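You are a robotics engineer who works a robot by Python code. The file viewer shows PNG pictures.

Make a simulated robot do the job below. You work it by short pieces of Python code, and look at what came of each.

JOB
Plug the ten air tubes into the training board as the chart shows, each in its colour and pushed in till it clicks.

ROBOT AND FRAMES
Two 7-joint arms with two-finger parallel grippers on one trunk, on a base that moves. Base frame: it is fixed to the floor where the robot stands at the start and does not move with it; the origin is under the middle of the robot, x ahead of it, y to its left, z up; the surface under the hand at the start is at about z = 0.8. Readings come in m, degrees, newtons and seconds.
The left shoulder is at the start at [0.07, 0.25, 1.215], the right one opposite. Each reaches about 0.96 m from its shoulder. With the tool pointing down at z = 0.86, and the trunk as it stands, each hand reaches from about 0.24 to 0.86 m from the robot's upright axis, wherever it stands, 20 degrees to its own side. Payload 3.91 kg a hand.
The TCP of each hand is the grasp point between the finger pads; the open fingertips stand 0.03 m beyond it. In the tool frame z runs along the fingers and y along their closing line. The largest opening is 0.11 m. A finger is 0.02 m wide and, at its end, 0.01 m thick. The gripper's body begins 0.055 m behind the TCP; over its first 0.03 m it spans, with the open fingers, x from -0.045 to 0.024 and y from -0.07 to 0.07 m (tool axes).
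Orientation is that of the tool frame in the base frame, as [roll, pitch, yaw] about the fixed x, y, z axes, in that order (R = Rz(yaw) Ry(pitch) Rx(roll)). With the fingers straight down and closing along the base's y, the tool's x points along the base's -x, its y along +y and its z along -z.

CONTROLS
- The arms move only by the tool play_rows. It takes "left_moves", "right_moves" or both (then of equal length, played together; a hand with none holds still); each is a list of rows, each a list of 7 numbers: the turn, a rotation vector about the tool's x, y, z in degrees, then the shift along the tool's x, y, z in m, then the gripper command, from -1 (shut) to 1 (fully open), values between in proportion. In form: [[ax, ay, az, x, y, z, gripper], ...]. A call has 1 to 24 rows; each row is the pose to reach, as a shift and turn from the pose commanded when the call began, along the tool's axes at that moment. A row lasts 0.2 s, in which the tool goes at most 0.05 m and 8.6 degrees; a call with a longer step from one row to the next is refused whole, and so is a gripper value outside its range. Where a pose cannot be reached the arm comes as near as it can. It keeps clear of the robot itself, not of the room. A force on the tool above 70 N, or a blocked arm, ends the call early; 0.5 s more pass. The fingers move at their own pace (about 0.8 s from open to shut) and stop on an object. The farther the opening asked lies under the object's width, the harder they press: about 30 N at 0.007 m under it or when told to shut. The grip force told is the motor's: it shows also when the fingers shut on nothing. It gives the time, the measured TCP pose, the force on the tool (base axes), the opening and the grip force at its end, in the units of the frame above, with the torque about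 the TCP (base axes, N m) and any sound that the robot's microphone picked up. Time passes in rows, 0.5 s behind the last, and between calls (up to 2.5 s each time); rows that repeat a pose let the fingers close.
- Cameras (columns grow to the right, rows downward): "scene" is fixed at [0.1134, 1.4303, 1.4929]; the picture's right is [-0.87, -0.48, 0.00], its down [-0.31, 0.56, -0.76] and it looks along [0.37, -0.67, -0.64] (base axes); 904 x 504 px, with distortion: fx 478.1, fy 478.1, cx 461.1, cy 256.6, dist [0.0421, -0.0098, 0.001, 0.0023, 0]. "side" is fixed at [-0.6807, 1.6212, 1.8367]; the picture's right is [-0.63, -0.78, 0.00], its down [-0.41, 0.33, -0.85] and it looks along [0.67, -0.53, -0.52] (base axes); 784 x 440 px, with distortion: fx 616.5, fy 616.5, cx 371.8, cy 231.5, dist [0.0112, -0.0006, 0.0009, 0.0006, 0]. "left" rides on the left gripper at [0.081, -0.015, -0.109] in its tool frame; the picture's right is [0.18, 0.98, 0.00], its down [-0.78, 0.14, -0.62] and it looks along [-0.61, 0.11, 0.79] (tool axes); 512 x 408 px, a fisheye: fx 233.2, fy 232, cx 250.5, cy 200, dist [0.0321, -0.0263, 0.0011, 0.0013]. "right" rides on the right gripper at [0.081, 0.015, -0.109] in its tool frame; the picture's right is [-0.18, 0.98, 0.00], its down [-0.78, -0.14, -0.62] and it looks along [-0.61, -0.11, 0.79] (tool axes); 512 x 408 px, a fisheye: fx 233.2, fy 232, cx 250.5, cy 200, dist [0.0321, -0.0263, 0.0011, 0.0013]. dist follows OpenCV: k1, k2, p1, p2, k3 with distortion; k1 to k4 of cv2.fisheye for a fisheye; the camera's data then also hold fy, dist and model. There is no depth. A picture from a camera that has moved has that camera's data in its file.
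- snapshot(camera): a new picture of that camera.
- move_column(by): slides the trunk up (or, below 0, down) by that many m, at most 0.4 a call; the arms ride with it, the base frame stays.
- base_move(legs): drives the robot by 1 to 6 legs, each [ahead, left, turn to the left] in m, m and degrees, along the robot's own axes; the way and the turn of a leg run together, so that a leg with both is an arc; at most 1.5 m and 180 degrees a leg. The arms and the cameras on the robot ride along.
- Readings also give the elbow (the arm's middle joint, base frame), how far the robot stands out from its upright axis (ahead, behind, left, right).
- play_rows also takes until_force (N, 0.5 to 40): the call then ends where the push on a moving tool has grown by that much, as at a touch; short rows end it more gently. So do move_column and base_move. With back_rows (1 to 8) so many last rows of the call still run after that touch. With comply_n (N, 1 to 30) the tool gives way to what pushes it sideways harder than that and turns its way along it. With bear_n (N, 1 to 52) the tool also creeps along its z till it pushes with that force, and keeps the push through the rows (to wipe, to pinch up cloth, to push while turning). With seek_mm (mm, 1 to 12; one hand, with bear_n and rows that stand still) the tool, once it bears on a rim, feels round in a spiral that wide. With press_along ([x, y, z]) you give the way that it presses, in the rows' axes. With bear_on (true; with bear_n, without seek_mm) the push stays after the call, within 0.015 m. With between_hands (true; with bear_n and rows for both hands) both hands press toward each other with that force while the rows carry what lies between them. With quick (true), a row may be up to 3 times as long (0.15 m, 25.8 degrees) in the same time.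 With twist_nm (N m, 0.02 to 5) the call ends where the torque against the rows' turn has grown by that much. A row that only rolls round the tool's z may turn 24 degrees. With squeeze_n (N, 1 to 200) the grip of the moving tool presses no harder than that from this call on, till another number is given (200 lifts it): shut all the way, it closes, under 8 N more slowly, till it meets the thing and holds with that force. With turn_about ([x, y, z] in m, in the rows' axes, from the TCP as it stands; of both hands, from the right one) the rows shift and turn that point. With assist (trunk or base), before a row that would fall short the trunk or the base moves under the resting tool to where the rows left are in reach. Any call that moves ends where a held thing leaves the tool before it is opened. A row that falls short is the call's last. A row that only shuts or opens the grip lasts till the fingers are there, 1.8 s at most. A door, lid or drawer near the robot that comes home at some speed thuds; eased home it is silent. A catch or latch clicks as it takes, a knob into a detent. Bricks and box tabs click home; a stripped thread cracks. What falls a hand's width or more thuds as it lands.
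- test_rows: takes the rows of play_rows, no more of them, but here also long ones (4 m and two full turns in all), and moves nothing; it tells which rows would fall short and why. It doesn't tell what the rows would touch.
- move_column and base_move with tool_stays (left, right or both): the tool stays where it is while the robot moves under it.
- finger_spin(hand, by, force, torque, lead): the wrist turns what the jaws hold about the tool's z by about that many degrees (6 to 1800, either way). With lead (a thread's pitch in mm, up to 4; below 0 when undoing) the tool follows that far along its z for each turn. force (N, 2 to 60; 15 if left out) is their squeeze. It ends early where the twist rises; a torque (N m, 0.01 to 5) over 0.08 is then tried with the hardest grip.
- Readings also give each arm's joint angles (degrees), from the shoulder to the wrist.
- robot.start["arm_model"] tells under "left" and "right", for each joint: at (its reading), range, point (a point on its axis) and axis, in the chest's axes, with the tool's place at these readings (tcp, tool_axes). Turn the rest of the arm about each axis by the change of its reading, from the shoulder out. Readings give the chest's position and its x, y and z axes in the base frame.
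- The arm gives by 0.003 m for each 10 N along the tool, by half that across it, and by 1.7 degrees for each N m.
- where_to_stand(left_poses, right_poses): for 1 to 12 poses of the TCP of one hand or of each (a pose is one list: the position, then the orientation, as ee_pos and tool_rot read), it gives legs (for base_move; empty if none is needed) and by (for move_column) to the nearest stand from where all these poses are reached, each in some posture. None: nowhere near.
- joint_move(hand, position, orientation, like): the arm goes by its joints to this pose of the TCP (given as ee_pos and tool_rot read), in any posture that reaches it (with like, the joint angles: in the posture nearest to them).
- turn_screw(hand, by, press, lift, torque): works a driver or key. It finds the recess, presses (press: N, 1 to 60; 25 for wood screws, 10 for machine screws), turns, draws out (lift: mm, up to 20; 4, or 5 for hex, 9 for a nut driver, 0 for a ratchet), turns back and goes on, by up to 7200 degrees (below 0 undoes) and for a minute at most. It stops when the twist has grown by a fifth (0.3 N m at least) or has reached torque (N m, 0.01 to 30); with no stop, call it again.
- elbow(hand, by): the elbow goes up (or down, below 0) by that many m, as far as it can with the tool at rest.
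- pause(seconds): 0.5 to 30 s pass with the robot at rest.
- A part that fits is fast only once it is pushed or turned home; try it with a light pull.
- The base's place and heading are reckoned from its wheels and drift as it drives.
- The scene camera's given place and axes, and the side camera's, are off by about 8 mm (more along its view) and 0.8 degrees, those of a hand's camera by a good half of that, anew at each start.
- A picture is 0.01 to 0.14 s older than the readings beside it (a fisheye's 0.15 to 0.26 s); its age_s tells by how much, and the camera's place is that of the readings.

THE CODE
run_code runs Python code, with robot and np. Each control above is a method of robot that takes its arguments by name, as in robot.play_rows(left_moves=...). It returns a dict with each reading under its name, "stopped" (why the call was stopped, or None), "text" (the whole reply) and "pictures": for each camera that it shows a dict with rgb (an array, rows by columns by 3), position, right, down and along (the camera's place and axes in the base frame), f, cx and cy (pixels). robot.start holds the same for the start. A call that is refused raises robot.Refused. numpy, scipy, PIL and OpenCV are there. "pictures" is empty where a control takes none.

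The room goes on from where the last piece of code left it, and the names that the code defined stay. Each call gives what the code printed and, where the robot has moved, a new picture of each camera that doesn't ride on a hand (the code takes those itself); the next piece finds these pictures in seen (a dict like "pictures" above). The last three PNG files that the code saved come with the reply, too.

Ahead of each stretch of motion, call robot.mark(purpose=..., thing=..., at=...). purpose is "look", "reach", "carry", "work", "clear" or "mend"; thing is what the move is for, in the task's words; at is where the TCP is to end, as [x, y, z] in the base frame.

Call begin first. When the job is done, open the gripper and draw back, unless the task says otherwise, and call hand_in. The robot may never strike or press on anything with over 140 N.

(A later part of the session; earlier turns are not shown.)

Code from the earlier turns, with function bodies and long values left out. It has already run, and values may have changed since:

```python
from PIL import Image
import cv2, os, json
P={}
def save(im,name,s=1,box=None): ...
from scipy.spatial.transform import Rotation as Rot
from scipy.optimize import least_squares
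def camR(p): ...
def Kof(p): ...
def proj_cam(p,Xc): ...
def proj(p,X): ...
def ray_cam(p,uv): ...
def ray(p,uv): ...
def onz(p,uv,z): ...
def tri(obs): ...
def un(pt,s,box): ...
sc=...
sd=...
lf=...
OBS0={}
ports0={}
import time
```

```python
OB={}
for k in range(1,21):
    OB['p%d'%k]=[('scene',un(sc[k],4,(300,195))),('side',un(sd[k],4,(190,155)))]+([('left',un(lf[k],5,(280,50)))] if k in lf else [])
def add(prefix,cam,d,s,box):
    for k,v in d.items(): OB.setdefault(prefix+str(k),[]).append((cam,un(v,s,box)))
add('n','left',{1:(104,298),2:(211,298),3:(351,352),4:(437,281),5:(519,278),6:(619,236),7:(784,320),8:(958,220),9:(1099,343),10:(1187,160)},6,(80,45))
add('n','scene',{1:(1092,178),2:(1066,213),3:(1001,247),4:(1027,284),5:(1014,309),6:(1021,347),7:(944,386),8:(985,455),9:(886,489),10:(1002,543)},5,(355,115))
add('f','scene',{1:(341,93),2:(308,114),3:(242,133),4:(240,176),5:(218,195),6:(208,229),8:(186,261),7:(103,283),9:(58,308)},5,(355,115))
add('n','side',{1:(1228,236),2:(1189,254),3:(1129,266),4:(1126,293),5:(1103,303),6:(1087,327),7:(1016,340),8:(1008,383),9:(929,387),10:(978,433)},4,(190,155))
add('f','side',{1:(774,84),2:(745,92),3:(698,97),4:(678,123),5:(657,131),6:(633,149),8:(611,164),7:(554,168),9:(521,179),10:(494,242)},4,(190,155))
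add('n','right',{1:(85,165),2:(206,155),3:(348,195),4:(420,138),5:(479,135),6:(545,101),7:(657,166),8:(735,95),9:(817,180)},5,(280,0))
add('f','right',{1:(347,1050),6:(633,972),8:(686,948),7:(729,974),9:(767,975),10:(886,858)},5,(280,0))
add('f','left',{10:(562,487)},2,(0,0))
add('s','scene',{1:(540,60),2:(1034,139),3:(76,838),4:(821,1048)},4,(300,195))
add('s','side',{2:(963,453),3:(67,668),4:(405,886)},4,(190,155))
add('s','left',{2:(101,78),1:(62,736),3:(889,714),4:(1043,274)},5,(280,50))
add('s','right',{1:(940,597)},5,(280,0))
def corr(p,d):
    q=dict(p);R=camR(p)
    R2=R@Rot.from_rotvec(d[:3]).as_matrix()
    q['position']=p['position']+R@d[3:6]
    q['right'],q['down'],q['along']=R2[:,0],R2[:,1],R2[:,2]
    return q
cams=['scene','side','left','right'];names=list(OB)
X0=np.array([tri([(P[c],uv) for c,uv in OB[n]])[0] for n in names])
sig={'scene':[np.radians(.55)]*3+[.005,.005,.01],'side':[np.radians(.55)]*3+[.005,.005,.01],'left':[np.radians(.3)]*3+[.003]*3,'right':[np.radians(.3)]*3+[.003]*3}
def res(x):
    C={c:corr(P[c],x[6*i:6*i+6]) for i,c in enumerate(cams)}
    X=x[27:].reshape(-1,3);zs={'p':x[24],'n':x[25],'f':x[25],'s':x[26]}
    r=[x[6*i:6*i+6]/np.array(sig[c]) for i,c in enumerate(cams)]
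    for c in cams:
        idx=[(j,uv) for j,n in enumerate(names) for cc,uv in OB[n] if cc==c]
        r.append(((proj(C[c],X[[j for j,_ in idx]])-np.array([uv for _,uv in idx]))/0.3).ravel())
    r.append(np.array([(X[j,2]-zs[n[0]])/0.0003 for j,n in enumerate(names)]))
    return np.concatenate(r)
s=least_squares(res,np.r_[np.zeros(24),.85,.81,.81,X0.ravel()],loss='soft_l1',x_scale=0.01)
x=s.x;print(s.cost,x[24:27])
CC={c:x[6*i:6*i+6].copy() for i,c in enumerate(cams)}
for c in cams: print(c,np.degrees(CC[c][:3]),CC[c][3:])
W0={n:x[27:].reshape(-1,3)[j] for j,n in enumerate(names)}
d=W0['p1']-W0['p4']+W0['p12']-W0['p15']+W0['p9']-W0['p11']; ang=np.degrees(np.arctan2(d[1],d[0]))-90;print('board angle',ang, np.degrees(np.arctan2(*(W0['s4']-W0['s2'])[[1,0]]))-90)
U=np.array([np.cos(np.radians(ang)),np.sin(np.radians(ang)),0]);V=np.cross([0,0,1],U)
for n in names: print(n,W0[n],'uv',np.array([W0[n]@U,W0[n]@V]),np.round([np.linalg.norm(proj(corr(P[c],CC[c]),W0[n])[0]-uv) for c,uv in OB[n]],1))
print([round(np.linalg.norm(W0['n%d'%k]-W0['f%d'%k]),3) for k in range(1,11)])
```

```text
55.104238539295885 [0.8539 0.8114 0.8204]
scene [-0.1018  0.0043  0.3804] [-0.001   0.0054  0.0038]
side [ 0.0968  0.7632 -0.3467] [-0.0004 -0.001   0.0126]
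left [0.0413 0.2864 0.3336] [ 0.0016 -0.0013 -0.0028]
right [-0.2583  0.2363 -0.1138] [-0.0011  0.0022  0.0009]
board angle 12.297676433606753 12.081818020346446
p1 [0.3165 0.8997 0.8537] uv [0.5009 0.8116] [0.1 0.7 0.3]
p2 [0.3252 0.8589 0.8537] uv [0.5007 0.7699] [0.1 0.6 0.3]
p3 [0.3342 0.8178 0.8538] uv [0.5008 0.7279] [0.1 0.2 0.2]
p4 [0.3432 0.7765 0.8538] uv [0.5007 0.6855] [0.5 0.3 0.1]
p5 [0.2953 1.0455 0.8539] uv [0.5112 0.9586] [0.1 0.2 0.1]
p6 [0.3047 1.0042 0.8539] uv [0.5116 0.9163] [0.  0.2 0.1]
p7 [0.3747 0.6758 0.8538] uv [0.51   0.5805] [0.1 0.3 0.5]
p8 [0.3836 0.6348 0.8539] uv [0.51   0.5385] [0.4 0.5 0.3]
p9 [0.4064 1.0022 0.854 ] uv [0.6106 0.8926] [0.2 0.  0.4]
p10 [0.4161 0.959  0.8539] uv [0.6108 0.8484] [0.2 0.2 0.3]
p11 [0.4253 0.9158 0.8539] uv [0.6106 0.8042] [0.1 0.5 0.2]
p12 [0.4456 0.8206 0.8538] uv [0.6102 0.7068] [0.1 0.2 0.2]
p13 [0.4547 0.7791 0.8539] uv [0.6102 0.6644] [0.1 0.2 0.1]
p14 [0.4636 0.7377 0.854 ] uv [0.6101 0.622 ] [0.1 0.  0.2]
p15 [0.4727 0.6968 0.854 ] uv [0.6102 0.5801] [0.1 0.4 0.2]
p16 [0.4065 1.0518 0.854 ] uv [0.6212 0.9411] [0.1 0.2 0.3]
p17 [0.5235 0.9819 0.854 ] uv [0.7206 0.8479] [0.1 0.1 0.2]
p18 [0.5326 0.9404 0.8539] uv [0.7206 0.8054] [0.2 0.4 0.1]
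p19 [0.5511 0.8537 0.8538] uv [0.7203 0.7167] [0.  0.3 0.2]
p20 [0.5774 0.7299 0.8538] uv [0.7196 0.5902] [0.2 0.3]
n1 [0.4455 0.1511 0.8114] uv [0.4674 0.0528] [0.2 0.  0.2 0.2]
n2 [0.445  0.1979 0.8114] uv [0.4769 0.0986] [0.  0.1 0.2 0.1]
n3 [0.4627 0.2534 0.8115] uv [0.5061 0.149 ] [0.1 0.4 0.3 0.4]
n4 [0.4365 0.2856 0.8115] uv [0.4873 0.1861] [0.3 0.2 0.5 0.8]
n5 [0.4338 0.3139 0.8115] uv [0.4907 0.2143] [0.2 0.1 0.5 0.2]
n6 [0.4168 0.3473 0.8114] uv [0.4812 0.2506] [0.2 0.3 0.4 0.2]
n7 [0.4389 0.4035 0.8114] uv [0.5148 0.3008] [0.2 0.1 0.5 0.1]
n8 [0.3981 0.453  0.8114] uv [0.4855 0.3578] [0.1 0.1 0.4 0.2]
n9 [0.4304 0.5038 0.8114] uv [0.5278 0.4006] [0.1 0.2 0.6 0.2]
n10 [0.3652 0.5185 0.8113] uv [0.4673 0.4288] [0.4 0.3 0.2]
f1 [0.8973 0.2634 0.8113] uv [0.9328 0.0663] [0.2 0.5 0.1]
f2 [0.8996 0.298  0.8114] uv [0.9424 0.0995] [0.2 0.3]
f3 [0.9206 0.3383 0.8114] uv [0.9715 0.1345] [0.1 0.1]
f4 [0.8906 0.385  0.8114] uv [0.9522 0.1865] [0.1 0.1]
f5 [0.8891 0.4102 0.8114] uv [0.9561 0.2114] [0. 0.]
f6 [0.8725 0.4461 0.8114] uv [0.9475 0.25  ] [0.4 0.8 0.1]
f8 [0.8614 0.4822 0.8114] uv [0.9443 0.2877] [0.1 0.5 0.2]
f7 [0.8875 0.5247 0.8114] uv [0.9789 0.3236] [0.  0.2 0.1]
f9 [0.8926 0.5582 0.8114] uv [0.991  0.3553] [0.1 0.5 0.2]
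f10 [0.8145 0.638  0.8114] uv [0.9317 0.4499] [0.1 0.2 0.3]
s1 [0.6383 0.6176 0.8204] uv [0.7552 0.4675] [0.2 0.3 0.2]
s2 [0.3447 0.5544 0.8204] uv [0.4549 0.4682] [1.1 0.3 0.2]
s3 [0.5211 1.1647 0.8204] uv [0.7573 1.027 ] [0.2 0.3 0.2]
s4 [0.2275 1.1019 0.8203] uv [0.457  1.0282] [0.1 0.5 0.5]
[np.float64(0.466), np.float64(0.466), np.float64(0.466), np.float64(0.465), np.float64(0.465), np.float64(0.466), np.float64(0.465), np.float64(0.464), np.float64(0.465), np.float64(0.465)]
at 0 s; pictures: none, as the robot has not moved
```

```python
C={c:corr(P[c],CC[c]) for c in cams}
def uvz(X): X=np.asarray(X); return np.stack([X@U,X@V,X[...,2]],-1)
def xyz(q): q=np.asarray(q,float); return q[...,0:1]*U+q[...,1:2]*V+q[...,2:3]*np.array([0,0,1.])
zt=0.804
print('chart TL',uvz(tri([(C['scene'],un((47,547),4,(160,100))),(C['side'],(157,198))])[0]))
print('chart TR',uvz(tri([(C['scene'],un((659,70),4,(160,100))),(C['side'],(282,152))])[0]))
print('chart BL',uvz(onz(C['scene'],un((580,1095),4,(160,100)),zt)))
print('chart BR',uvz(onz(C['scene'],un((968,525),4,(160,100)),zt)))
print('chart foot',uvz(onz(C['scene'],un((205,990),4,(160,100)),zt)), uvz(onz(C['right'],un((967,893),5,(280,0)),zt)))
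print('table edge',uvz(onz(C['scene'],[(528,500),(560,330),(594,149)],zt)), uvz(onz(C['left'],[(84,76),(250,44),(400,65)],zt)))
print('table back',uvz(onz(C['scene'],[(401,124),(153,396)],zt)))
print('chart2 BL',uvz(onz(C['scene'],[(483,130),(428,124)],zt)))
print('chart2 TL',uvz(tri([(C['scene'],(436,38)),(C['side'],(405.5,104.5))])[0]))
AM=robot.start['arm_model']
def rod(a,t):
    a=np.asarray(a,float);a=a/np.linalg.norm(a);K=np.array([[0,-a[2],a[1]],[a[2],0,-a[0]],[-a[1],a[0],0]])
    return np.eye(3)+np.sin(t)*K+(1-np.cos(t))*K@K
ARM={}
for h in AM:
    m=AM[h];ax=np.array(m['axis']);ax/=np.linalg.norm(ax,axis=1,keepdims=True)
    Rt=np.array(m['tool_axes']).T;u_,s_,v_=np.linalg.svd(Rt)
    ARM[h]=dict(at=np.array(m['at']),rng=np.array(m['range']),pt=np.array(m['point']),ax=ax,tcp=np.array(m['tcp']),R=u_@v_)
def fk(h,q):
    m=ARM[h];R=np.eye(3);t=np.zeros(3);pts=[];axs=[]
    for i in range(7):
        pts.append(R@m['pt'][i]+t);axs.append(R@m['ax'][i])
        Ri=rod(m['ax'][i],np.radians(q[i]-m['at'][i]))
        t=R@(m['pt'][i]-Ri@m['pt'][i])+t;R=R@Ri
    return R@m['tcp']+t,R@m['R'],np.array(pts),np.array(axs)
for h in AM:
    print(h,fk(h,np.zeros(7)))
```

```text
chart TL [0.9149 1.0069 1.109 ]
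chart TR [0.9637 0.5394 1.0607]
chart BL [[0.8184 0.972  0.804 ]]
chart BR [[0.8103 0.5495 0.804 ]]
chart foot [[1.0101 0.9674 0.804 ]] [[1.0013 0.5553 0.804 ]]
table edge [[0.4145 1.0704 0.804 ]
 [0.4114 0.7531 0.804 ]
 [0.4088 0.0149 0.804 ]] [[0.4184 0.0235 0.804 ]
 [0.4153 0.3806 0.804 ]
 [0.4299 0.691  0.804 ]]
table back [[1.0289 0.0095 0.804 ]
 [1.0322 1.0782 0.804 ]]
chart2 BL [[ 0.759  -0.021   0.804 ]
 [ 0.9436 -0.0149  0.804 ]]
chart2 TL [ 0.9063 -0.0188  1.0694]
left (array([ 0.069 ,  0.2495, -0.959 ]), array([[-1.    , -0.    ,  0.0031],
       [-0.    ,  1.    ,  0.0019],
       [-0.0031,  0.0019, -1.    ]]), array([[ 0.066 ,  0.1721,  0.0009],
       [ 0.066 ,  0.2477,  0.001 ],
       [ 0.0664,  0.2479, -0.119 ],
       [ 0.0873,  0.2485, -0.399 ],
       [ 0.0676,  0.2487, -0.5175],
       [ 0.0684,  0.2492, -0.769 ],
       [ 0.0686,  0.2492, -0.824 ]]), array([[ 0.    , -1.    , -0.0019],
       [ 1.    , -0.    ,  0.0032],
       [-0.0031, -0.0019,  1.    ],
       [-0.    , -1.    , -0.0019],
       [-0.0031, -0.0019,  1.    ],
       [-0.    , -1.    , -0.0019],
       [-0.0031, -0.0019,  1.    ]]))
right (array([ 0.0692, -0.2506, -0.9599]), array([[-1.    ,  0.    ,  0.0033],
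       [ 0.    ,  1.    ,  0.0019],
       [-0.0033,  0.0019, -1.    ]]), array([[ 0.066 , -0.1767,  0.0002],
       [ 0.066 , -0.2523,  0.0001],
       [ 0.0664, -0.2521, -0.1199],
       [ 0.0874, -0.2517, -0.3999],
       [ 0.0678, -0.2513, -0.5184],
       [ 0.0686, -0.2509, -0.7699],
       [ 0.0687, -0.2508, -0.8249]]), array([[ 0.    , -1.    , -0.0019],
       [-1.    ,  0.    , -0.0033],
       [ 0.0033,  0.0019, -1.    ],
       [-0.0001, -1.    , -0.0019],
       [ 0.0033,  0.002 , -1.    ],
       [-0.0001, -1.    , -0.0019],
       [ 0.0033,  0.0019, -1.    ]]))
at 0 s; pictures: none, as the robot has not moved
```

```python
Z=np.array([0,0,1.])
def ik(h,p,R,q0,it=60,null=0.0):
    q=np.array(q0,float);rng=ARM[h]['rng']
    for i in range(it):
        t,Rt,pts,axs=fk(h,q)
        e=np.r_[p-t,0.3*Rot.from_matrix(R@Rt.T).as_rotvec()]
        if np.linalg.norm(e)<2e-4 and i>=(5 if null else 0): return q,True
        J=np.r_[np.cross(axs,t-pts).T,0.3*axs.T]
        act=np.ones(7)
        for _ in range(2):
            Ja=J*act
            Ji=Ja.T@np.linalg.inv(Ja@Ja.T+1e-4*np.eye(6))
            dq=Ji@e
            if null and i<5:
                mid=rng.mean(1);hw=(rng[:,1]-rng[:,0])/2;g=-((q-mid)/hw)**5
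                dq+=(np.eye(7)-Ji@Ja)@(null*g*act)
            qn=q+np.degrees(dq)
            bad=((qn<rng[:,0])&(q<=rng[:,0]+1e-6))|((qn>rng[:,1])&(q>=rng[:,1]-1e-6))
            if not bad.any():break
            act[bad]=0
        m=np.abs(dq).max()
        if m>0.4:dq*=0.4/m
        q=np.clip(q+np.degrees(dq),rng[:,0],rng[:,1])
    return q,False
def margin(h,q): r=ARM[h]['rng'];return np.minimum(q-r[:,0],r[:,1]-q).min()
rs=np.random.RandomState(0)
def iks(h,p,R,n=25):
    out=[];r=ARM[h]['rng']
    for i in range(n):
        q,ok=ik(h,p,R,rs.uniform(r[:,0]*.7,r[:,1]*.8),null=0.3)
        if ok: out.append(q)
    out.sort(key=lambda q:-margin(h,q));return out
def pickR(a,th):
    a=np.array(a,float);t=np.radians(th)
    z=a*np.cos(t)-Z*np.sin(t);x=a*np.sin(t)+Z*np.cos(t)
    return np.array([x,np.cross(z,x),z]).T
def insR(psi,th):
    # psi: horizontal heading in which the tool points (0 = +first axis)
    f=np.array([np.cos(np.radians(psi)),np.sin(np.radians(psi)),0]);t=np.radians(th)
    z=f*np.sin(t)-Z*np.cos(t);x=-f*np.cos(t)-Z*np.sin(t)
    return np.array([x,np.cross(z,x),z]).T
t0=time.time()
for zc in [1.215,1.33]:
  for ub in [0.05,0.15]:
    for ds in [0.05,0.15,0.25]:
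        o=np.array([ub+.007,ds,zc]);s=''
        for h,pp,a in [('left',[0.49,0,0.81],[-1,0,0]),('right',[0.96,0,0.81],[1,0,0])]:
            R=pickR(a,37);p=np.array(pp)-R[:,2]*0.02-o
            so=iks(h,p,R,12)
            s+=' | %s %s'%(h,(round(margin(h,so[0])),np.round(so[0]),np.round(fk(h,so[0])[2][3]+o,2)) if so else None)
        print(zc,ub,ds,s)
print(time.time()-t0)
```

```text
1.215 0.05 0.05  | left (18, array([  68.,    4., -100.,   65.,  -59.,   97., -120.]), array([0.49, 0.31, 1.06])) | right (21, array([  74.,   -2., -117.,   31.,   43.,  -30., -100.]), array([ 0.5 , -0.17,  1.1 ]))
1.215 0.05 0.15  | left (11, array([  61.,  -11.,  -88.,   47.,  -70.,  104., -119.]), array([0.47, 0.3 , 1.03])) | right (34, array([  61.,   11.,  -72.,   43.,   20.,  -36., -124.]), array([ 0.47, -0.16,  1.03]))
1.215 0.05 0.25  | left None | right (44, array([  72.,   21., -103.,   46.,   35.,  -25., -110.]), array([ 0.48, -0.13,  1.09]))
1.215 0.15 0.05  | left (30, array([  73.,    7., -112.,   85.,  -52.,   80., -113.]), array([0.6 , 0.33, 1.1 ])) | right (37, array([ 64.,  14., -91.,  67.,  14., -53., -98.]), array([ 0.58, -0.28,  1.04]))
1.215 0.15 0.15  | left (17, array([  55.,   -4.,  -86.,   71.,  -74.,   98., -104.]), array([0.55, 0.35, 0.99])) | right (41, array([  73.,   25., -106.,   73.,   18.,  -46.,  -88.]), array([ 0.58, -0.25,  1.1 ]))
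1.215 0.15 0.25  | left (2, array([  50.,  -21.,  -76.,   49.,  -87.,  105., -108.]), array([0.5 , 0.33, 0.98])) | right (55, array([  53.,   34.,  -71.,   75.,   15.,  -44., -117.]), array([ 0.5 , -0.21,  1.02]))
1.33 0.05 0.05  | left (8, array([  48.,   -3.,  -77.,   44.,   89., -107.,   49.]), array([0.42, 0.25, 1.07])) | right None
1.33 0.05 0.15  | left None | right None
1.33 0.05 0.25  | left None | right None
1.33 0.15 0.05  | left (14, array([  42.,    5.,  -81.,   69.,   91., -101.,   64.]), array([0.49, 0.32, 1.04])) | right (29, array([  60.,    6., -101.,   47.,    8.,  -41.,  -85.]), array([ 0.57, -0.22,  1.13]))
1.33 0.15 0.15  | left (14, array([ 47.,  -9., -88.,  52.,  97., -96.,  62.]), array([0.51, 0.31, 1.06])) | right (40, array([  48.,   17.,  -73.,   56.,   -0.,  -38., -106.]), array([ 0.51, -0.2 ,  1.07]))
1.33 0.15 0.25  | left None | right (47, array([  40.,   24.,  -56.,   58.,    4.,  -32., -124.]), array([ 0.47, -0.15,  1.05]))
15.520219564437866
at 0 s; pictures: none, as the robot has not moved
```

```python
t0=time.time()
zc=1.215
for ub in [0.12]:
  for h,q0,psis in [('left',[40,30,-40,90,90,-40,0],[0,-30,-60]),('right',[40,30,-40,90,-40,40,0],[0,30,60])]:
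    for pu in [0.5,0.72]:
      for psi in psis:
        for dv in [0.05,0.15]:
            sg=1 if h=='left' else -1
            o=np.array([ub+.007,0,zc]);R=insR(psi,36);p=np.array([pu,sg*dv,0.868])-R[:,2]*0.02-o
            so=iks(h,p,R,8)
            print(ub,h,pu,psi,dv,[(round(margin(h,q)),np.round(q).astype(int).tolist(),np.round(fk(h,q)[2][3]+o,2).tolist()) for q in so[:2]])
print(time.time()-t0)
```

```text
0.12 left 0.5 0 0.05 [(7, [-12, -2, -42, 137, -31, -97, 26], [0.13, 0.22, 0.82]), (7, [4, 12, -54, 137, -20, -107, 47], [0.23, 0.32, 0.82])]
0.12 left 0.5 0 0.15 []
0.12 left 0.5 -30 0.05 [(4, [-2, 15, -41, 140, 2, -93, 16], [0.19, 0.34, 0.83]), (4, [71, 34, -113, 140, 18, -79, 88], [0.51, 0.46, 1.1])]
0.12 left 0.5 -30 0.15 []
0.12 left 0.5 -60 0.05 [(6, [27, 42, -61, 138, 36, -72, 17], [0.34, 0.5, 0.95]), (6, [-3, 13, -27, 138, 27, -94, -18], [0.19, 0.33, 0.82])]
0.12 left 0.5 -60 0.15 [(4, [17, 60, -48, 140, 47, -60, 6], [0.27, 0.59, 1.01]), (4, [-11, 3, 0, 140, 35, -105, -42], [0.14, 0.27, 0.82])]
0.12 left 0.72 0 0.05 [(23, [42, 21, -61, 108, 15, -92, 63], [0.45, 0.38, 0.94]), (20, [31, 14, -48, 108, 6, -95, 50], [0.41, 0.33, 0.89])]
0.12 left 0.72 0 0.15 [(24, [25, 24, -38, 114, 12, -91, 43], [0.37, 0.4, 0.89]), (22, [94, 34, -125, 114, 37, -61, 104], [0.53, 0.46, 1.23])]
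0.12 left 0.72 -30 0.05 [(34, [46, 31, -64, 110, 33, -72, 38], [0.45, 0.44, 0.98]), (21, [57, 34, -78, 110, -143, 66, -133], [0.48, 0.46, 1.03])]
0.12 left 0.72 -30 0.15 [(31, [27, 33, -37, 113, 35, -76, 16], [0.36, 0.46, 0.92]), (4, [24, 29, -32, 113, -147, 79, -168], [0.35, 0.43, 0.9])]
0.12 left 0.72 -60 0.05 [(40, [45, 33, -59, 104, 57, -64, -3], [0.44, 0.45, 0.98]), (34, [87, 36, -113, 104, 69, -31, 19], [0.53, 0.47, 1.19])]
0.12 left 0.72 -60 0.15 [(38, [55, 50, -72, 106, 72, -51, -9], [0.42, 0.54, 1.07]), (38, [46, 47, -59, 106, 69, -58, -12], [0.41, 0.53, 1.02])]
0.12 right 0.5 0 0.05 [(8, [-10, 0, -44, 136, -30, -99, 29], [0.14, -0.23, 0.82]), (3, [39, 25, -84, 136, 6, -112, 87], [0.43, -0.4, 0.93])]
0.12 right 0.5 0 0.15 []
0.12 right 0.5 30 0.05 [(4, [-8, 8, -36, 140, -2, -94, 6], [0.16, -0.29, 0.82]), (4, [59, 36, -101, 140, 17, -83, 78], [0.48, -0.47, 1.04])]
0.12 right 0.5 30 0.15 []
0.12 right 0.5 60 0.05 [(6, [43, 45, -78, 138, -145, 65, -152], [0.4, -0.52, 1.0]), (6, [-5, 8, -24, 138, -155, 97, 157], [0.18, -0.3, 0.82])]
0.12 right 0.5 60 0.15 [(4, [23, 61, -56, 140, 46, -58, 10], [0.29, -0.59, 1.03]), (1, [-1, 43, -24, 140, -133, 76, 171], [0.21, -0.52, 0.92])]
0.12 right 0.72 0 0.05 [(20, [21, 2, -35, 108, -6, -95, 34], [0.35, -0.26, 0.85]), (20, [22, 3, -35, 108, -6, -95, 35], [0.36, -0.26, 0.85])]
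0.12 right 0.72 0 0.15 [(29, [40, 35, -57, 114, 21, -86, 60], [0.42, -0.47, 0.96]), (22, [17, 9, -24, 114, 0, -93, 25], [0.33, -0.31, 0.84])]
0.12 right 0.72 30 0.05 [(34, [76, 34, -101, 110, 40, -56, 63], [0.53, -0.46, 1.13]), (26, [19, 4, -25, 110, 13, -89, 1], [0.34, -0.27, 0.84])]
0.12 right 0.72 30 0.15 [(31, [46, 45, -64, 113, 41, -64, 34], [0.41, -0.52, 1.02]), (1, [14, 3, -9, 113, -163, 92, 165], [0.31, -0.27, 0.83])]
0.12 right 0.72 60 0.05 [(40, [64, 38, -83, 104, 64, -50, 7], [0.49, -0.48, 1.07]), (2, [19, -13, -3, 104, -162, 101, 132], [0.34, -0.16, 0.85])]
0.12 right 0.72 60 0.15 [(38, [70, 51, -92, 106, 76, -41, -4], [0.45, -0.55, 1.12]), (16, [19, 6, -4, 106, 37, -99, -42], [0.34, -0.29, 0.85])]
10.662691593170166
at 0 s; pictures: none, as the robot has not moved
```

```python
from PIL import ImageDraw
S=robot.start
def pose(S,h): return np.array(S[h+'_ee_pos']),Rot.from_euler('xyz',S[h+'_tool_rot'],degrees=True).as_matrix()
def crop(im,c,half,s,marks=(),grid=False):
    if isinstance(im,dict): im=im['rgb']
    hx,hy=(half,half) if np.isscalar(half) else half
    x0=int(round(c[0]))-hx;y0=int(round(c[1]))-hy
    I=Image.fromarray(im).crop((x0,y0,x0+2*hx,y0+2*hy)).resize((2*hx*s,2*hy*s),Image.BICUBIC)
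    D=ImageDraw.Draw(I)
    for m in marks:
        a=((m[0]-x0+.5)*s,(m[1]-y0+.5)*s);col=m[2] if len(m)>2 else (255,0,255)
        D.line([a[0]-4,a[1],a[0]+4,a[1]],fill=col);D.line([a[0],a[1]-4,a[0],a[1]+4],fill=col)
    D.text((2,2),'%d,%d x%d'%(x0,y0,s),fill=(255,255,0))
    return I
def sheet(ims,name,cols=2):
    w=max(i.width for i in ims);h=max(i.height for i in ims);rows=(len(ims)+cols-1)//cols
    M=Image.new('RGB',(w*cols,h*rows))
    for k,i in enumerate(ims):M.paste(i,((k%cols)*w,(k//cols)*h))
    M.save(name)
def gam(im,g=0.6):
    if isinstance(im,dict): im=im['rgb']
    return (255*(im/255.)**g).astype(np.uint8)
ims=[]
for h in ['left','right']:
    p,R=pose(S,h)
    print(h,R.T@(P[h]['position']-p),(R.T@camR(P[h])).T)
    for sg in [-1,1]:
        pts=np.array([[x,sg*y,0.03] for x in [-.01,.01] for y in [.055,.065]]+[[x,sg*.055,0] for x in [-.01,.01]])
        uv=proj(P[h],p+pts@R.T)
        ims.append(crop(gam(P[h]),uv[:4].mean(0)+[0,10],30,10,[tuple(a) for a in uv]))
sheet(ims,'a.png')
```

```text
left [ 0.0808 -0.015  -0.1094] [[ 0.176   0.9844  0.001 ]
 [-0.7747  0.1391 -0.6169]
 [-0.6074  0.1078  0.7871]]
right [ 0.0811  0.0141 -0.1086] [[-0.1789  0.9839  0.0003]
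 [-0.7747 -0.1407 -0.6164]
 [-0.6064 -0.1105  0.7874]]
at 0 s; pictures: a.png
```

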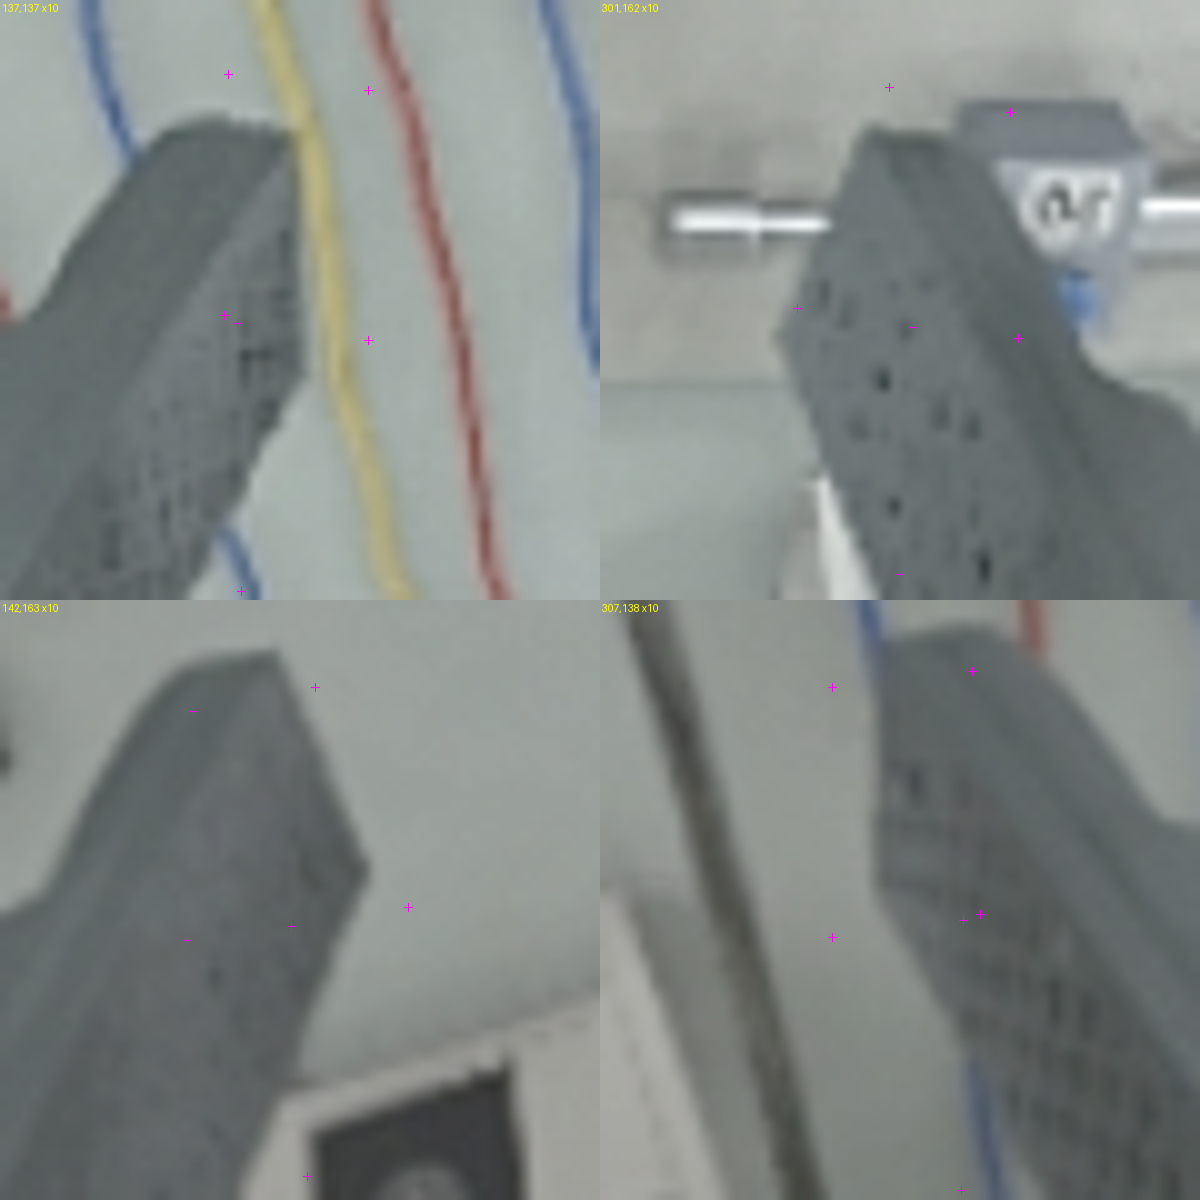

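```python
FING={'left':[((1,-1),un((297,133),10,(137,137))),((-1,-1),un((305,373),10,(137,137))),((1,1),un((266,127),10,(301,162))),((-1,1),un((177,340),10,(301,162)))],
      'right':[((1,-1),un((277,51),10,(142,163))),((-1,-1),un((370,273),10,(142,163))),((1,1),un((284,40),10,(307,138))),((-1,1),un((275,285),10,(307,138)))]}
NOM={}
for h,sg in [('left',1),('right',-1)]:
    Rn=np.array([[sg*.1775,.984,0],[-.775,sg*.14,-.6165],[-.607,sg*.1095,.787]]).T
    NOM[h]=dict(P[h]);NOM[h].pop('rgb');NOM[h].update(position=np.array([.081,-sg*.015,-.109]),right=Rn[:,0],down=Rn[:,1],along=Rn[:,2])
def res2(x):
    r=[res(x[:-2])]
    for i,h in [(2,'left'),(3,'right')]:
        c=corr(NOM[h],x[6*i:6*i+6])
        pts=np.array([[a*x[-2],b*.055,x[-1]] for (a,b),_ in FING[h]])
        r.append(((proj(c,pts)-np.array([uv for _,uv in FING[h]]))/0.4).ravel())
    r.append([(x[-2]-.01)/.0005,(x[-1]-.03)/.001])
    return np.concatenate(r)
s2=least_squares(res2,np.r_[x,.01,.03],loss='soft_l1',x_scale=0.01)
x2=s2.x;print(s2.cost,x2[24:27],x2[-2:],res2(x2)[-18:]*.4)
CC={c:x2[6*i:6*i+6].copy() for i,c in enumerate(cams)}
for c in cams: print(c,np.degrees(CC[c][:3]),CC[c][3:])
W0={n:x2[27:-2].reshape(-1,3)[j] for j,n in enumerate(names)}
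C={c:corr(P[c],CC[c]) for c in cams}
for n in ['p1','p17','n7','f7']:print(n,uvz(W0[n]))
r=robot.test_rows(left_moves=[[0,0,0,0,0,0.05,1]])
print(r)
```

```text
61.44895760753471 [0.847  0.8041 0.8133] [0.0094 0.0289] [ 0.2305  0.0487 -0.0952  0.0902 -0.0312 -0.014  -0.0331 -0.1454  0.0055 -0.1154 -0.0247 -0.2115 -0.2373 -0.0163  0.2041  0.5459 -0.4544 -0.4249]
scene [-0.143  -0.0457  0.354 ] [-0.0046  0.01    0.0036]
side [ 0.0547  0.6854 -0.3604] [-0.0019  0.0023  0.0094]
left [0.0118 0.3026 0.2958] [ 0.0019 -0.002   0.0034]
right [-0.2454  0.3672 -0.0257] [-0.0023  0.0016  0.0086]
p1 [0.5043 0.8135 0.8468]
p17 [0.7251 0.8501 0.8471]
n7 [0.5188 0.3005 0.8041]
f7 [0.9851 0.3239 0.8041]
{'stopped': None, 'text': 'every row is in reach', 'every row is in reach': '', 'pictures': {}}
at 0 s; pictures: scene, side
```

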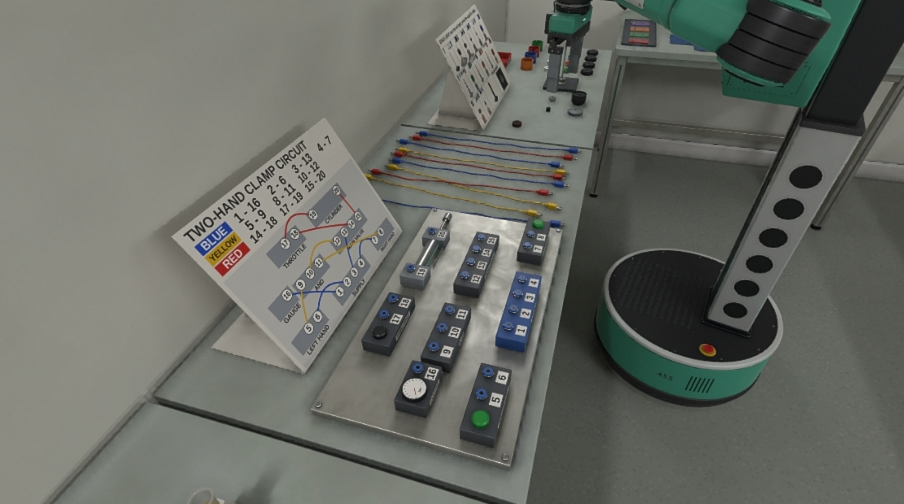

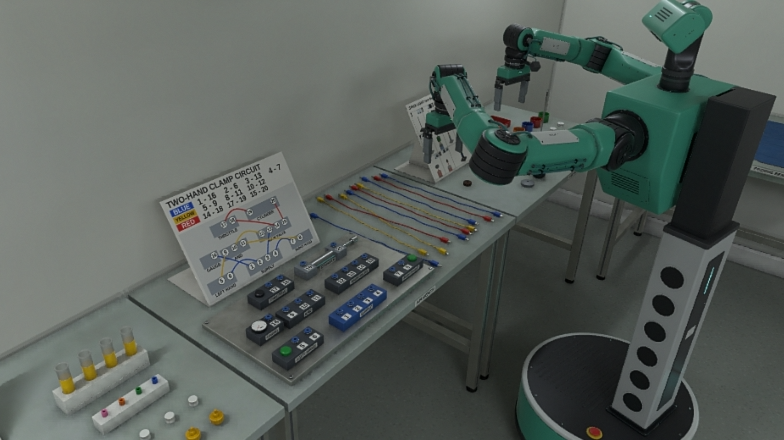

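```python
LOG=[]
def upd(r):
    global S
    if 'left_ee_pos' in r: S=r
    LOG.append(r.get('text'))
    return r
def brief(r,hs=('left','right')):
    print('t',r.get('time'),'stopped:',r['stopped'],'base',r.get('robot x, y, heading'),'chest z',r['chest position'][2] if 'chest position' in r else None)
    for h in hs:
        if h+'_ee_pos' in r: print(' ',h,'uvz',uvz(np.array(r[h+'_ee_pos'])),'F',r[h+'_ft_force'],'open',r[h+'_opening'],'gf',r[h+'_finger_force'],'q',r[h+'_joint angles'],'elb',uvz(np.array(r[h+'_elbow'])))
    known=('time','left_','right_','trunk travel','robot x','stands out','chest ')
    for l in r['text'].split('\n'):
        if not l.startswith(known): print('  >>',l)
def drive(ub,vb,hd=None):
    hd=ang if hd is None else hd
    x0,y0,h0=S['robot x, y, heading'];t=np.radians(hd-h0)
    d=xyz([ub,vb,0])[:2]-[x0,y0];a=np.radians(h0)+t/2
    k=1 if abs(t)<1e-6 else (t/2)/np.sin(t/2)
    leg=[k*(d[0]*np.cos(a)+d[1]*np.sin(a)),k*(-d[0]*np.sin(a)+d[1]*np.cos(a)),np.degrees(t) if abs(hd-h0)>1.0 else 0.0]
    return upd(robot.base_move(legs=[[float(v) for v in leg]]))
robot.mark(purpose='reach',thing='red air tube',at=[float(v) for v in W0['n7']])
r=drive(0.13,0.38);brief(r);print(r['text'],r['pictures'].keys())
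print(uvz(np.r_[r['robot x, y, heading'][:2],0]))
def snap(c):
    r=robot.snapshot(camera=c);return r['pictures'][c]
P1={h:snap(h) for h in ['left','right']};S1=S
save(P1['left'],'l.png',2);save(P1['right'],'r.png',2)
```

```text
t 3.0 stopped: None base [0.0526, 0.4137, 11.6] chest z 1.2147
  left uvz [0.5532 0.8648 1.1485] F [0.2, -0.4, 0.4] open 0.11 gf 0.0 q [4.9, 99.6, 9.8, 119.8, 105.8, -97.7, 31.3] elb [0.2285 1.0365 1.2847]
  right uvz [0.6745 0.444  1.1661] F [0.7, -0.5, 0.2] open 0.1101 gf 0.0 q [95.3, 10.0, -75.1, 91.2, -84.3, 105.7, -97.4] elb [0.603  0.0944 1.2545]
time: 3.0
left_ee_pos: [0.3563, 0.9628, 1.1485]
left_tool_rot: [-179.8, -0.1, -168.1]
left_ft_force: [0.2, -0.4, 0.4]
left_moment: [0.03, 0.02, 0.0]
left_opening: 0.11
left_finger_force: 0.0
left_joint angles: [4.9, 99.6, 9.8, 119.8, 105.8, -97.7, 31.3]
left_elbow: [0.0025, 1.0614, 1.2847]
right_ee_pos: [0.5644, 0.5775, 1.1661]
right_tool_rot: [-179.8, -0.1, -168.2]
right_ft_force: [0.7, -0.5, 0.2]
right_moment: [0.0, 0.0, 0.02]
right_opening: 0.1101
right_finger_force: 0.0
right_joint angles: [95.3, 10.0, -75.1, 91.2, -84.3, 105.7, -97.4]
right_elbow: [0.5691, 0.2207, 1.2545]
trunk travel left (down, up): [-0.65, 0.29]
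robot x, y, heading: [0.0526, 0.4137, 11.6]
stands out: [0.58, 0.29, 0.725, 0.367]
chest position: [0.0567, 0.4197, 1.2147]
chest axes: [[0.9786, 0.206, -0.0034], [-0.206, 0.9786, -0.0027], [0.0027, 0.0033, 1.0]] dict_keys([])
[0.1395 0.393  0.    ]
at 3 s; pictures: scene, side, l.png, r.png
```

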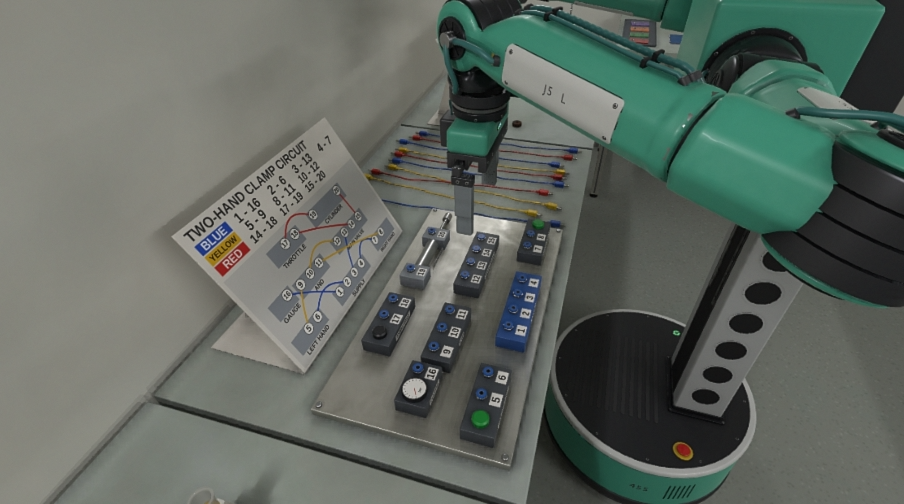

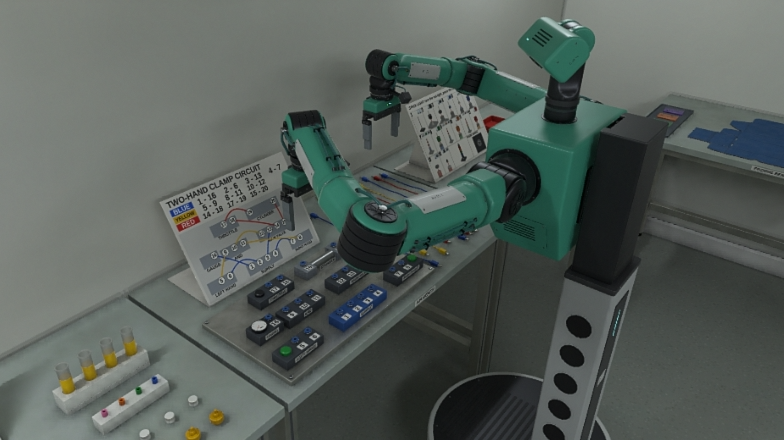

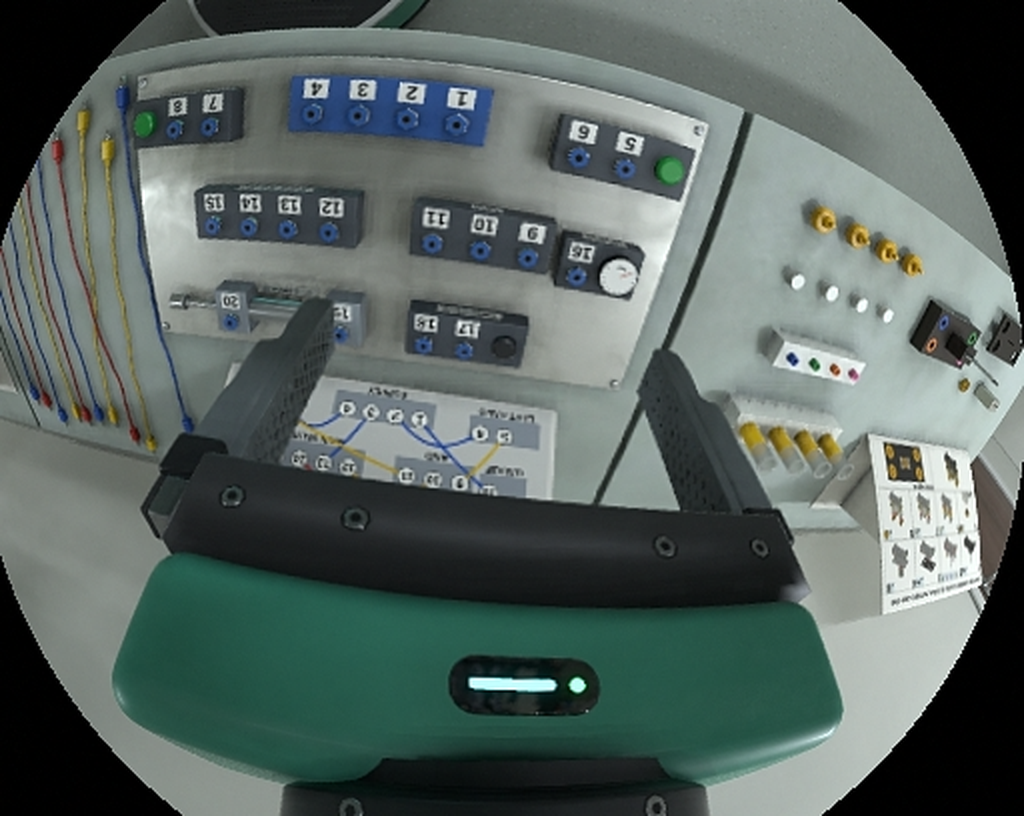

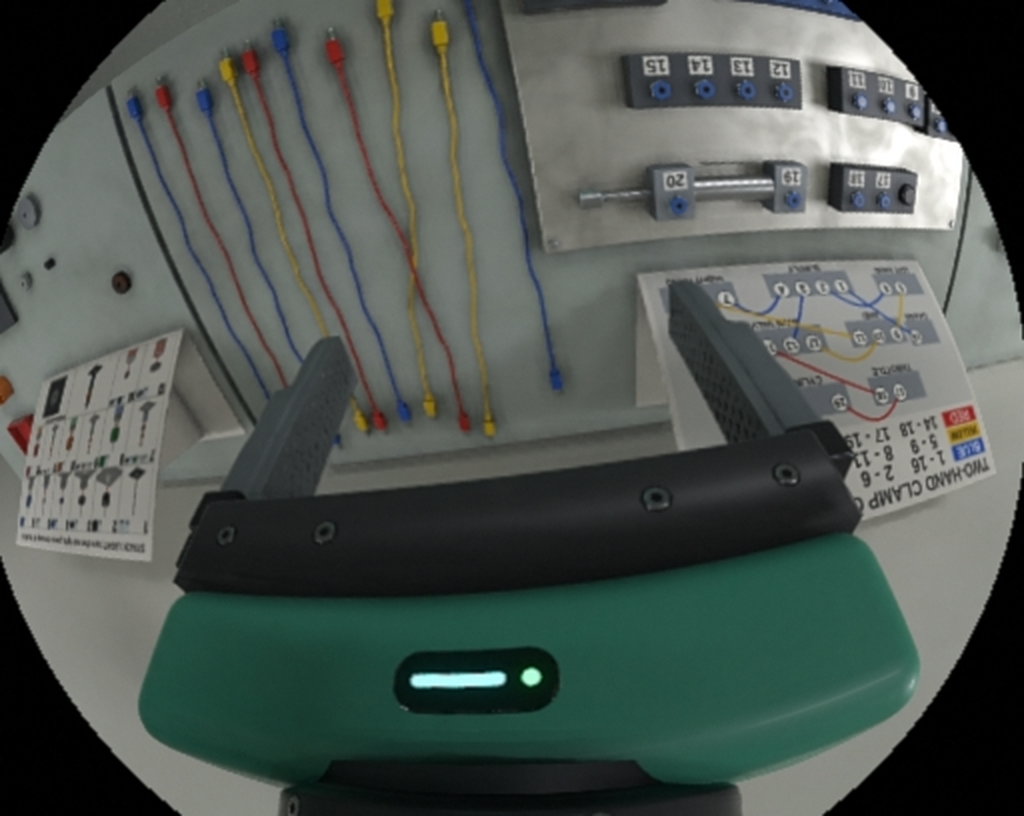

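```python
from scipy import ndimage as ndi
def up(im,c,half,s=6):
    x0=int(round(c[0]))-half;y0=int(round(c[1]))-half
    a=np.array(Image.fromarray(im).crop((x0,y0,x0+2*half+1,y0+2*half+1)).resize(((2*half+1)*s,)*2,Image.BICUBIC)).astype(float)
    return a,x0,y0
COL={1:'b',2:'r',3:'b',4:'y',5:'r',6:'b',7:'r',8:'y',9:'y',10:'b'}
def colscore(a,col):
    R,G,B=a[...,0],a[...,1],a[...,2];s=R+G+B+30
    return {'b':(B-np.maximum(R,G))/s,'r':(R-np.maximum(G,B))/s,'y':(np.minimum(R,G)-B)/s}[col]
def find_plug(pic,uv,col,rad):
    half=int(rad*3.2+4);s=6
    a,x0,y0=up(pic['rgb'],uv,half,s)
    m=colscore(a,col)>0.09
    k=int(rad*s*0.72);yy,xx=np.mgrid[-k:k+1,-k:k+1]
    m=cv2.morphologyEx(m.astype(np.uint8),cv2.MORPH_OPEN,(xx**2+yy**2<=k*k).astype(np.uint8))
    l,n=ndi.label(m)
    if n==0:return None
    cs=np.array(ndi.center_of_mass(m,l,range(1,n+1)))[:,::-1];cs=(cs+.5)/s-.5+[x0,y0]
    return cs[np.argmin(np.linalg.norm(cs-uv,axis=1))]
def find_port(pic,uv,rad,srch=4):
    s=6;a,x0,y0=up(pic['rgb'],uv,int(rad*1.3+srch+2),s)
    B=a[...,2]
    f=ndi.gaussian_filter(B,rad*s*0.22)-ndi.gaussian_filter(B,rad*s*0.45)
    bl=ndi.gaussian_filter(colscore(a,'b'),rad*s*.5)
    yy,xx=np.mgrid[:f.shape[0],:f.shape[1]];pts=np.stack([(xx+.5)/s-.5+x0,(yy+.5)/s-.5+y0],-1)
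    f[(np.linalg.norm(pts-uv,axis=-1)>srch)|(bl<0.6*bl.max())]=1e9
    i=np.unravel_index(np.argmin(f),f.shape)
    return pts[i]
V1={}
for h in ['left','right']:
    c=corr(P1[h],CC[h]);obs={};marks=[]
    for n,X in W0.items():
        uv=proj(c,X)[0];d=np.linalg.norm(X-c['position'])
        if not(5<uv[0]<506 and 5<uv[1]<250):continue
        marks.append((uv[0],uv[1],(255,255,255)))
        if n[0]=='p':o=find_port(P1[h],uv,233*.009/d)
        elif n[0] in 'nf':o=find_plug(P1[h],uv,COL[int(n[1:])],233*.007/d)
        else:continue
        if o is not None: obs[n]=o;marks.append((o[0],o[1],(255,0,255)))
    V1[h]=obs
    crop(P1[h],(190,130) if h=='left' else (270,115),(185,115) if h=='left' else (215,115),4,marks).save(h[0]+'.png')
    print(h,{n:np.round(o-proj(c,W0[n])[0],1).tolist() for n,o in obs.items()})
```

```text
left {'p1': [3.2, 2.3], 'p2': [3.2, 2.3], 'p3': [3.5, 1.9], 'p4': [3.5, 1.8], 'p5': [3.0, 2.6], 'p6': [3.4, 2.1], 'p7': [3.0, 2.1], 'p8': [2.7, 2.0], 'p9': [3.1, 2.3], 'p10': [3.3, 2.2], 'p11': [3.2, 2.4], 'p12': [3.2, 2.4], 'p13': [3.2, 2.3], 'p14': [3.2, 2.3], 'p15': [3.0, 2.4], 'p16': [3.2, 2.4], 'p17': [3.3, 2.1], 'p18': [3.4, 2.1], 'p19': [3.2, 2.3], 'p20': [2.3, 2.7], 'n7': [2.0, 2.3], 'n8': [2.0, 2.4], 'n9': [2.4, 2.9], 'n10': [2.5, 2.3], 'f1': [1.1, 1.3], 'f2': [1.2, 1.4], 'f3': [1.3, 1.6], 'f4': [1.2, 1.3], 'f5': [0.6, 1.1], 'f6': [1.3, 1.3], 'f8': [1.3, 0.9], 'f7': [1.6, 1.1], 'f9': [1.7, 1.3], 'f10': [2.3, 1.6]}
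right {'p5': [0.1, 2.2], 'p6': [-10.1, -10.0], 'p9': [-0.5, 1.0], 'p10': [-0.6, 0.9], 'p11': [-0.4, 0.9], 'p12': [0.0, 1.4], 'p13': [3.8, 1.1], 'p14': [3.9, 0.6], 'p15': [3.9, 0.8], 'p16': [0.2, 0.9], 'p17': [-0.0, 0.7], 'p18': [-0.1, 1.2], 'p19': [0.9, 2.0], 'p20': [3.8, 1.1], 'n1': [4.2, 0.8], 'n2': [4.4, 0.9], 'n3': [5.0, 0.8], 'n4': [5.5, 1.1], 'n5': [5.0, 0.9], 'n6': [5.5, 1.1], 'n7': [5.9, 1.6], 'n9': [5.8, 2.2], 'f4': [3.7, -0.2], 'f5': [3.6, -0.5], 'f6': [3.9, -0.3], 'f8': [3.8, -0.8], 'f7': [4.0, -0.4], 'f9': [3.9, -0.9], 'f10': [4.4, -0.3]}
at 3 s; pictures: l.png, r.png
```

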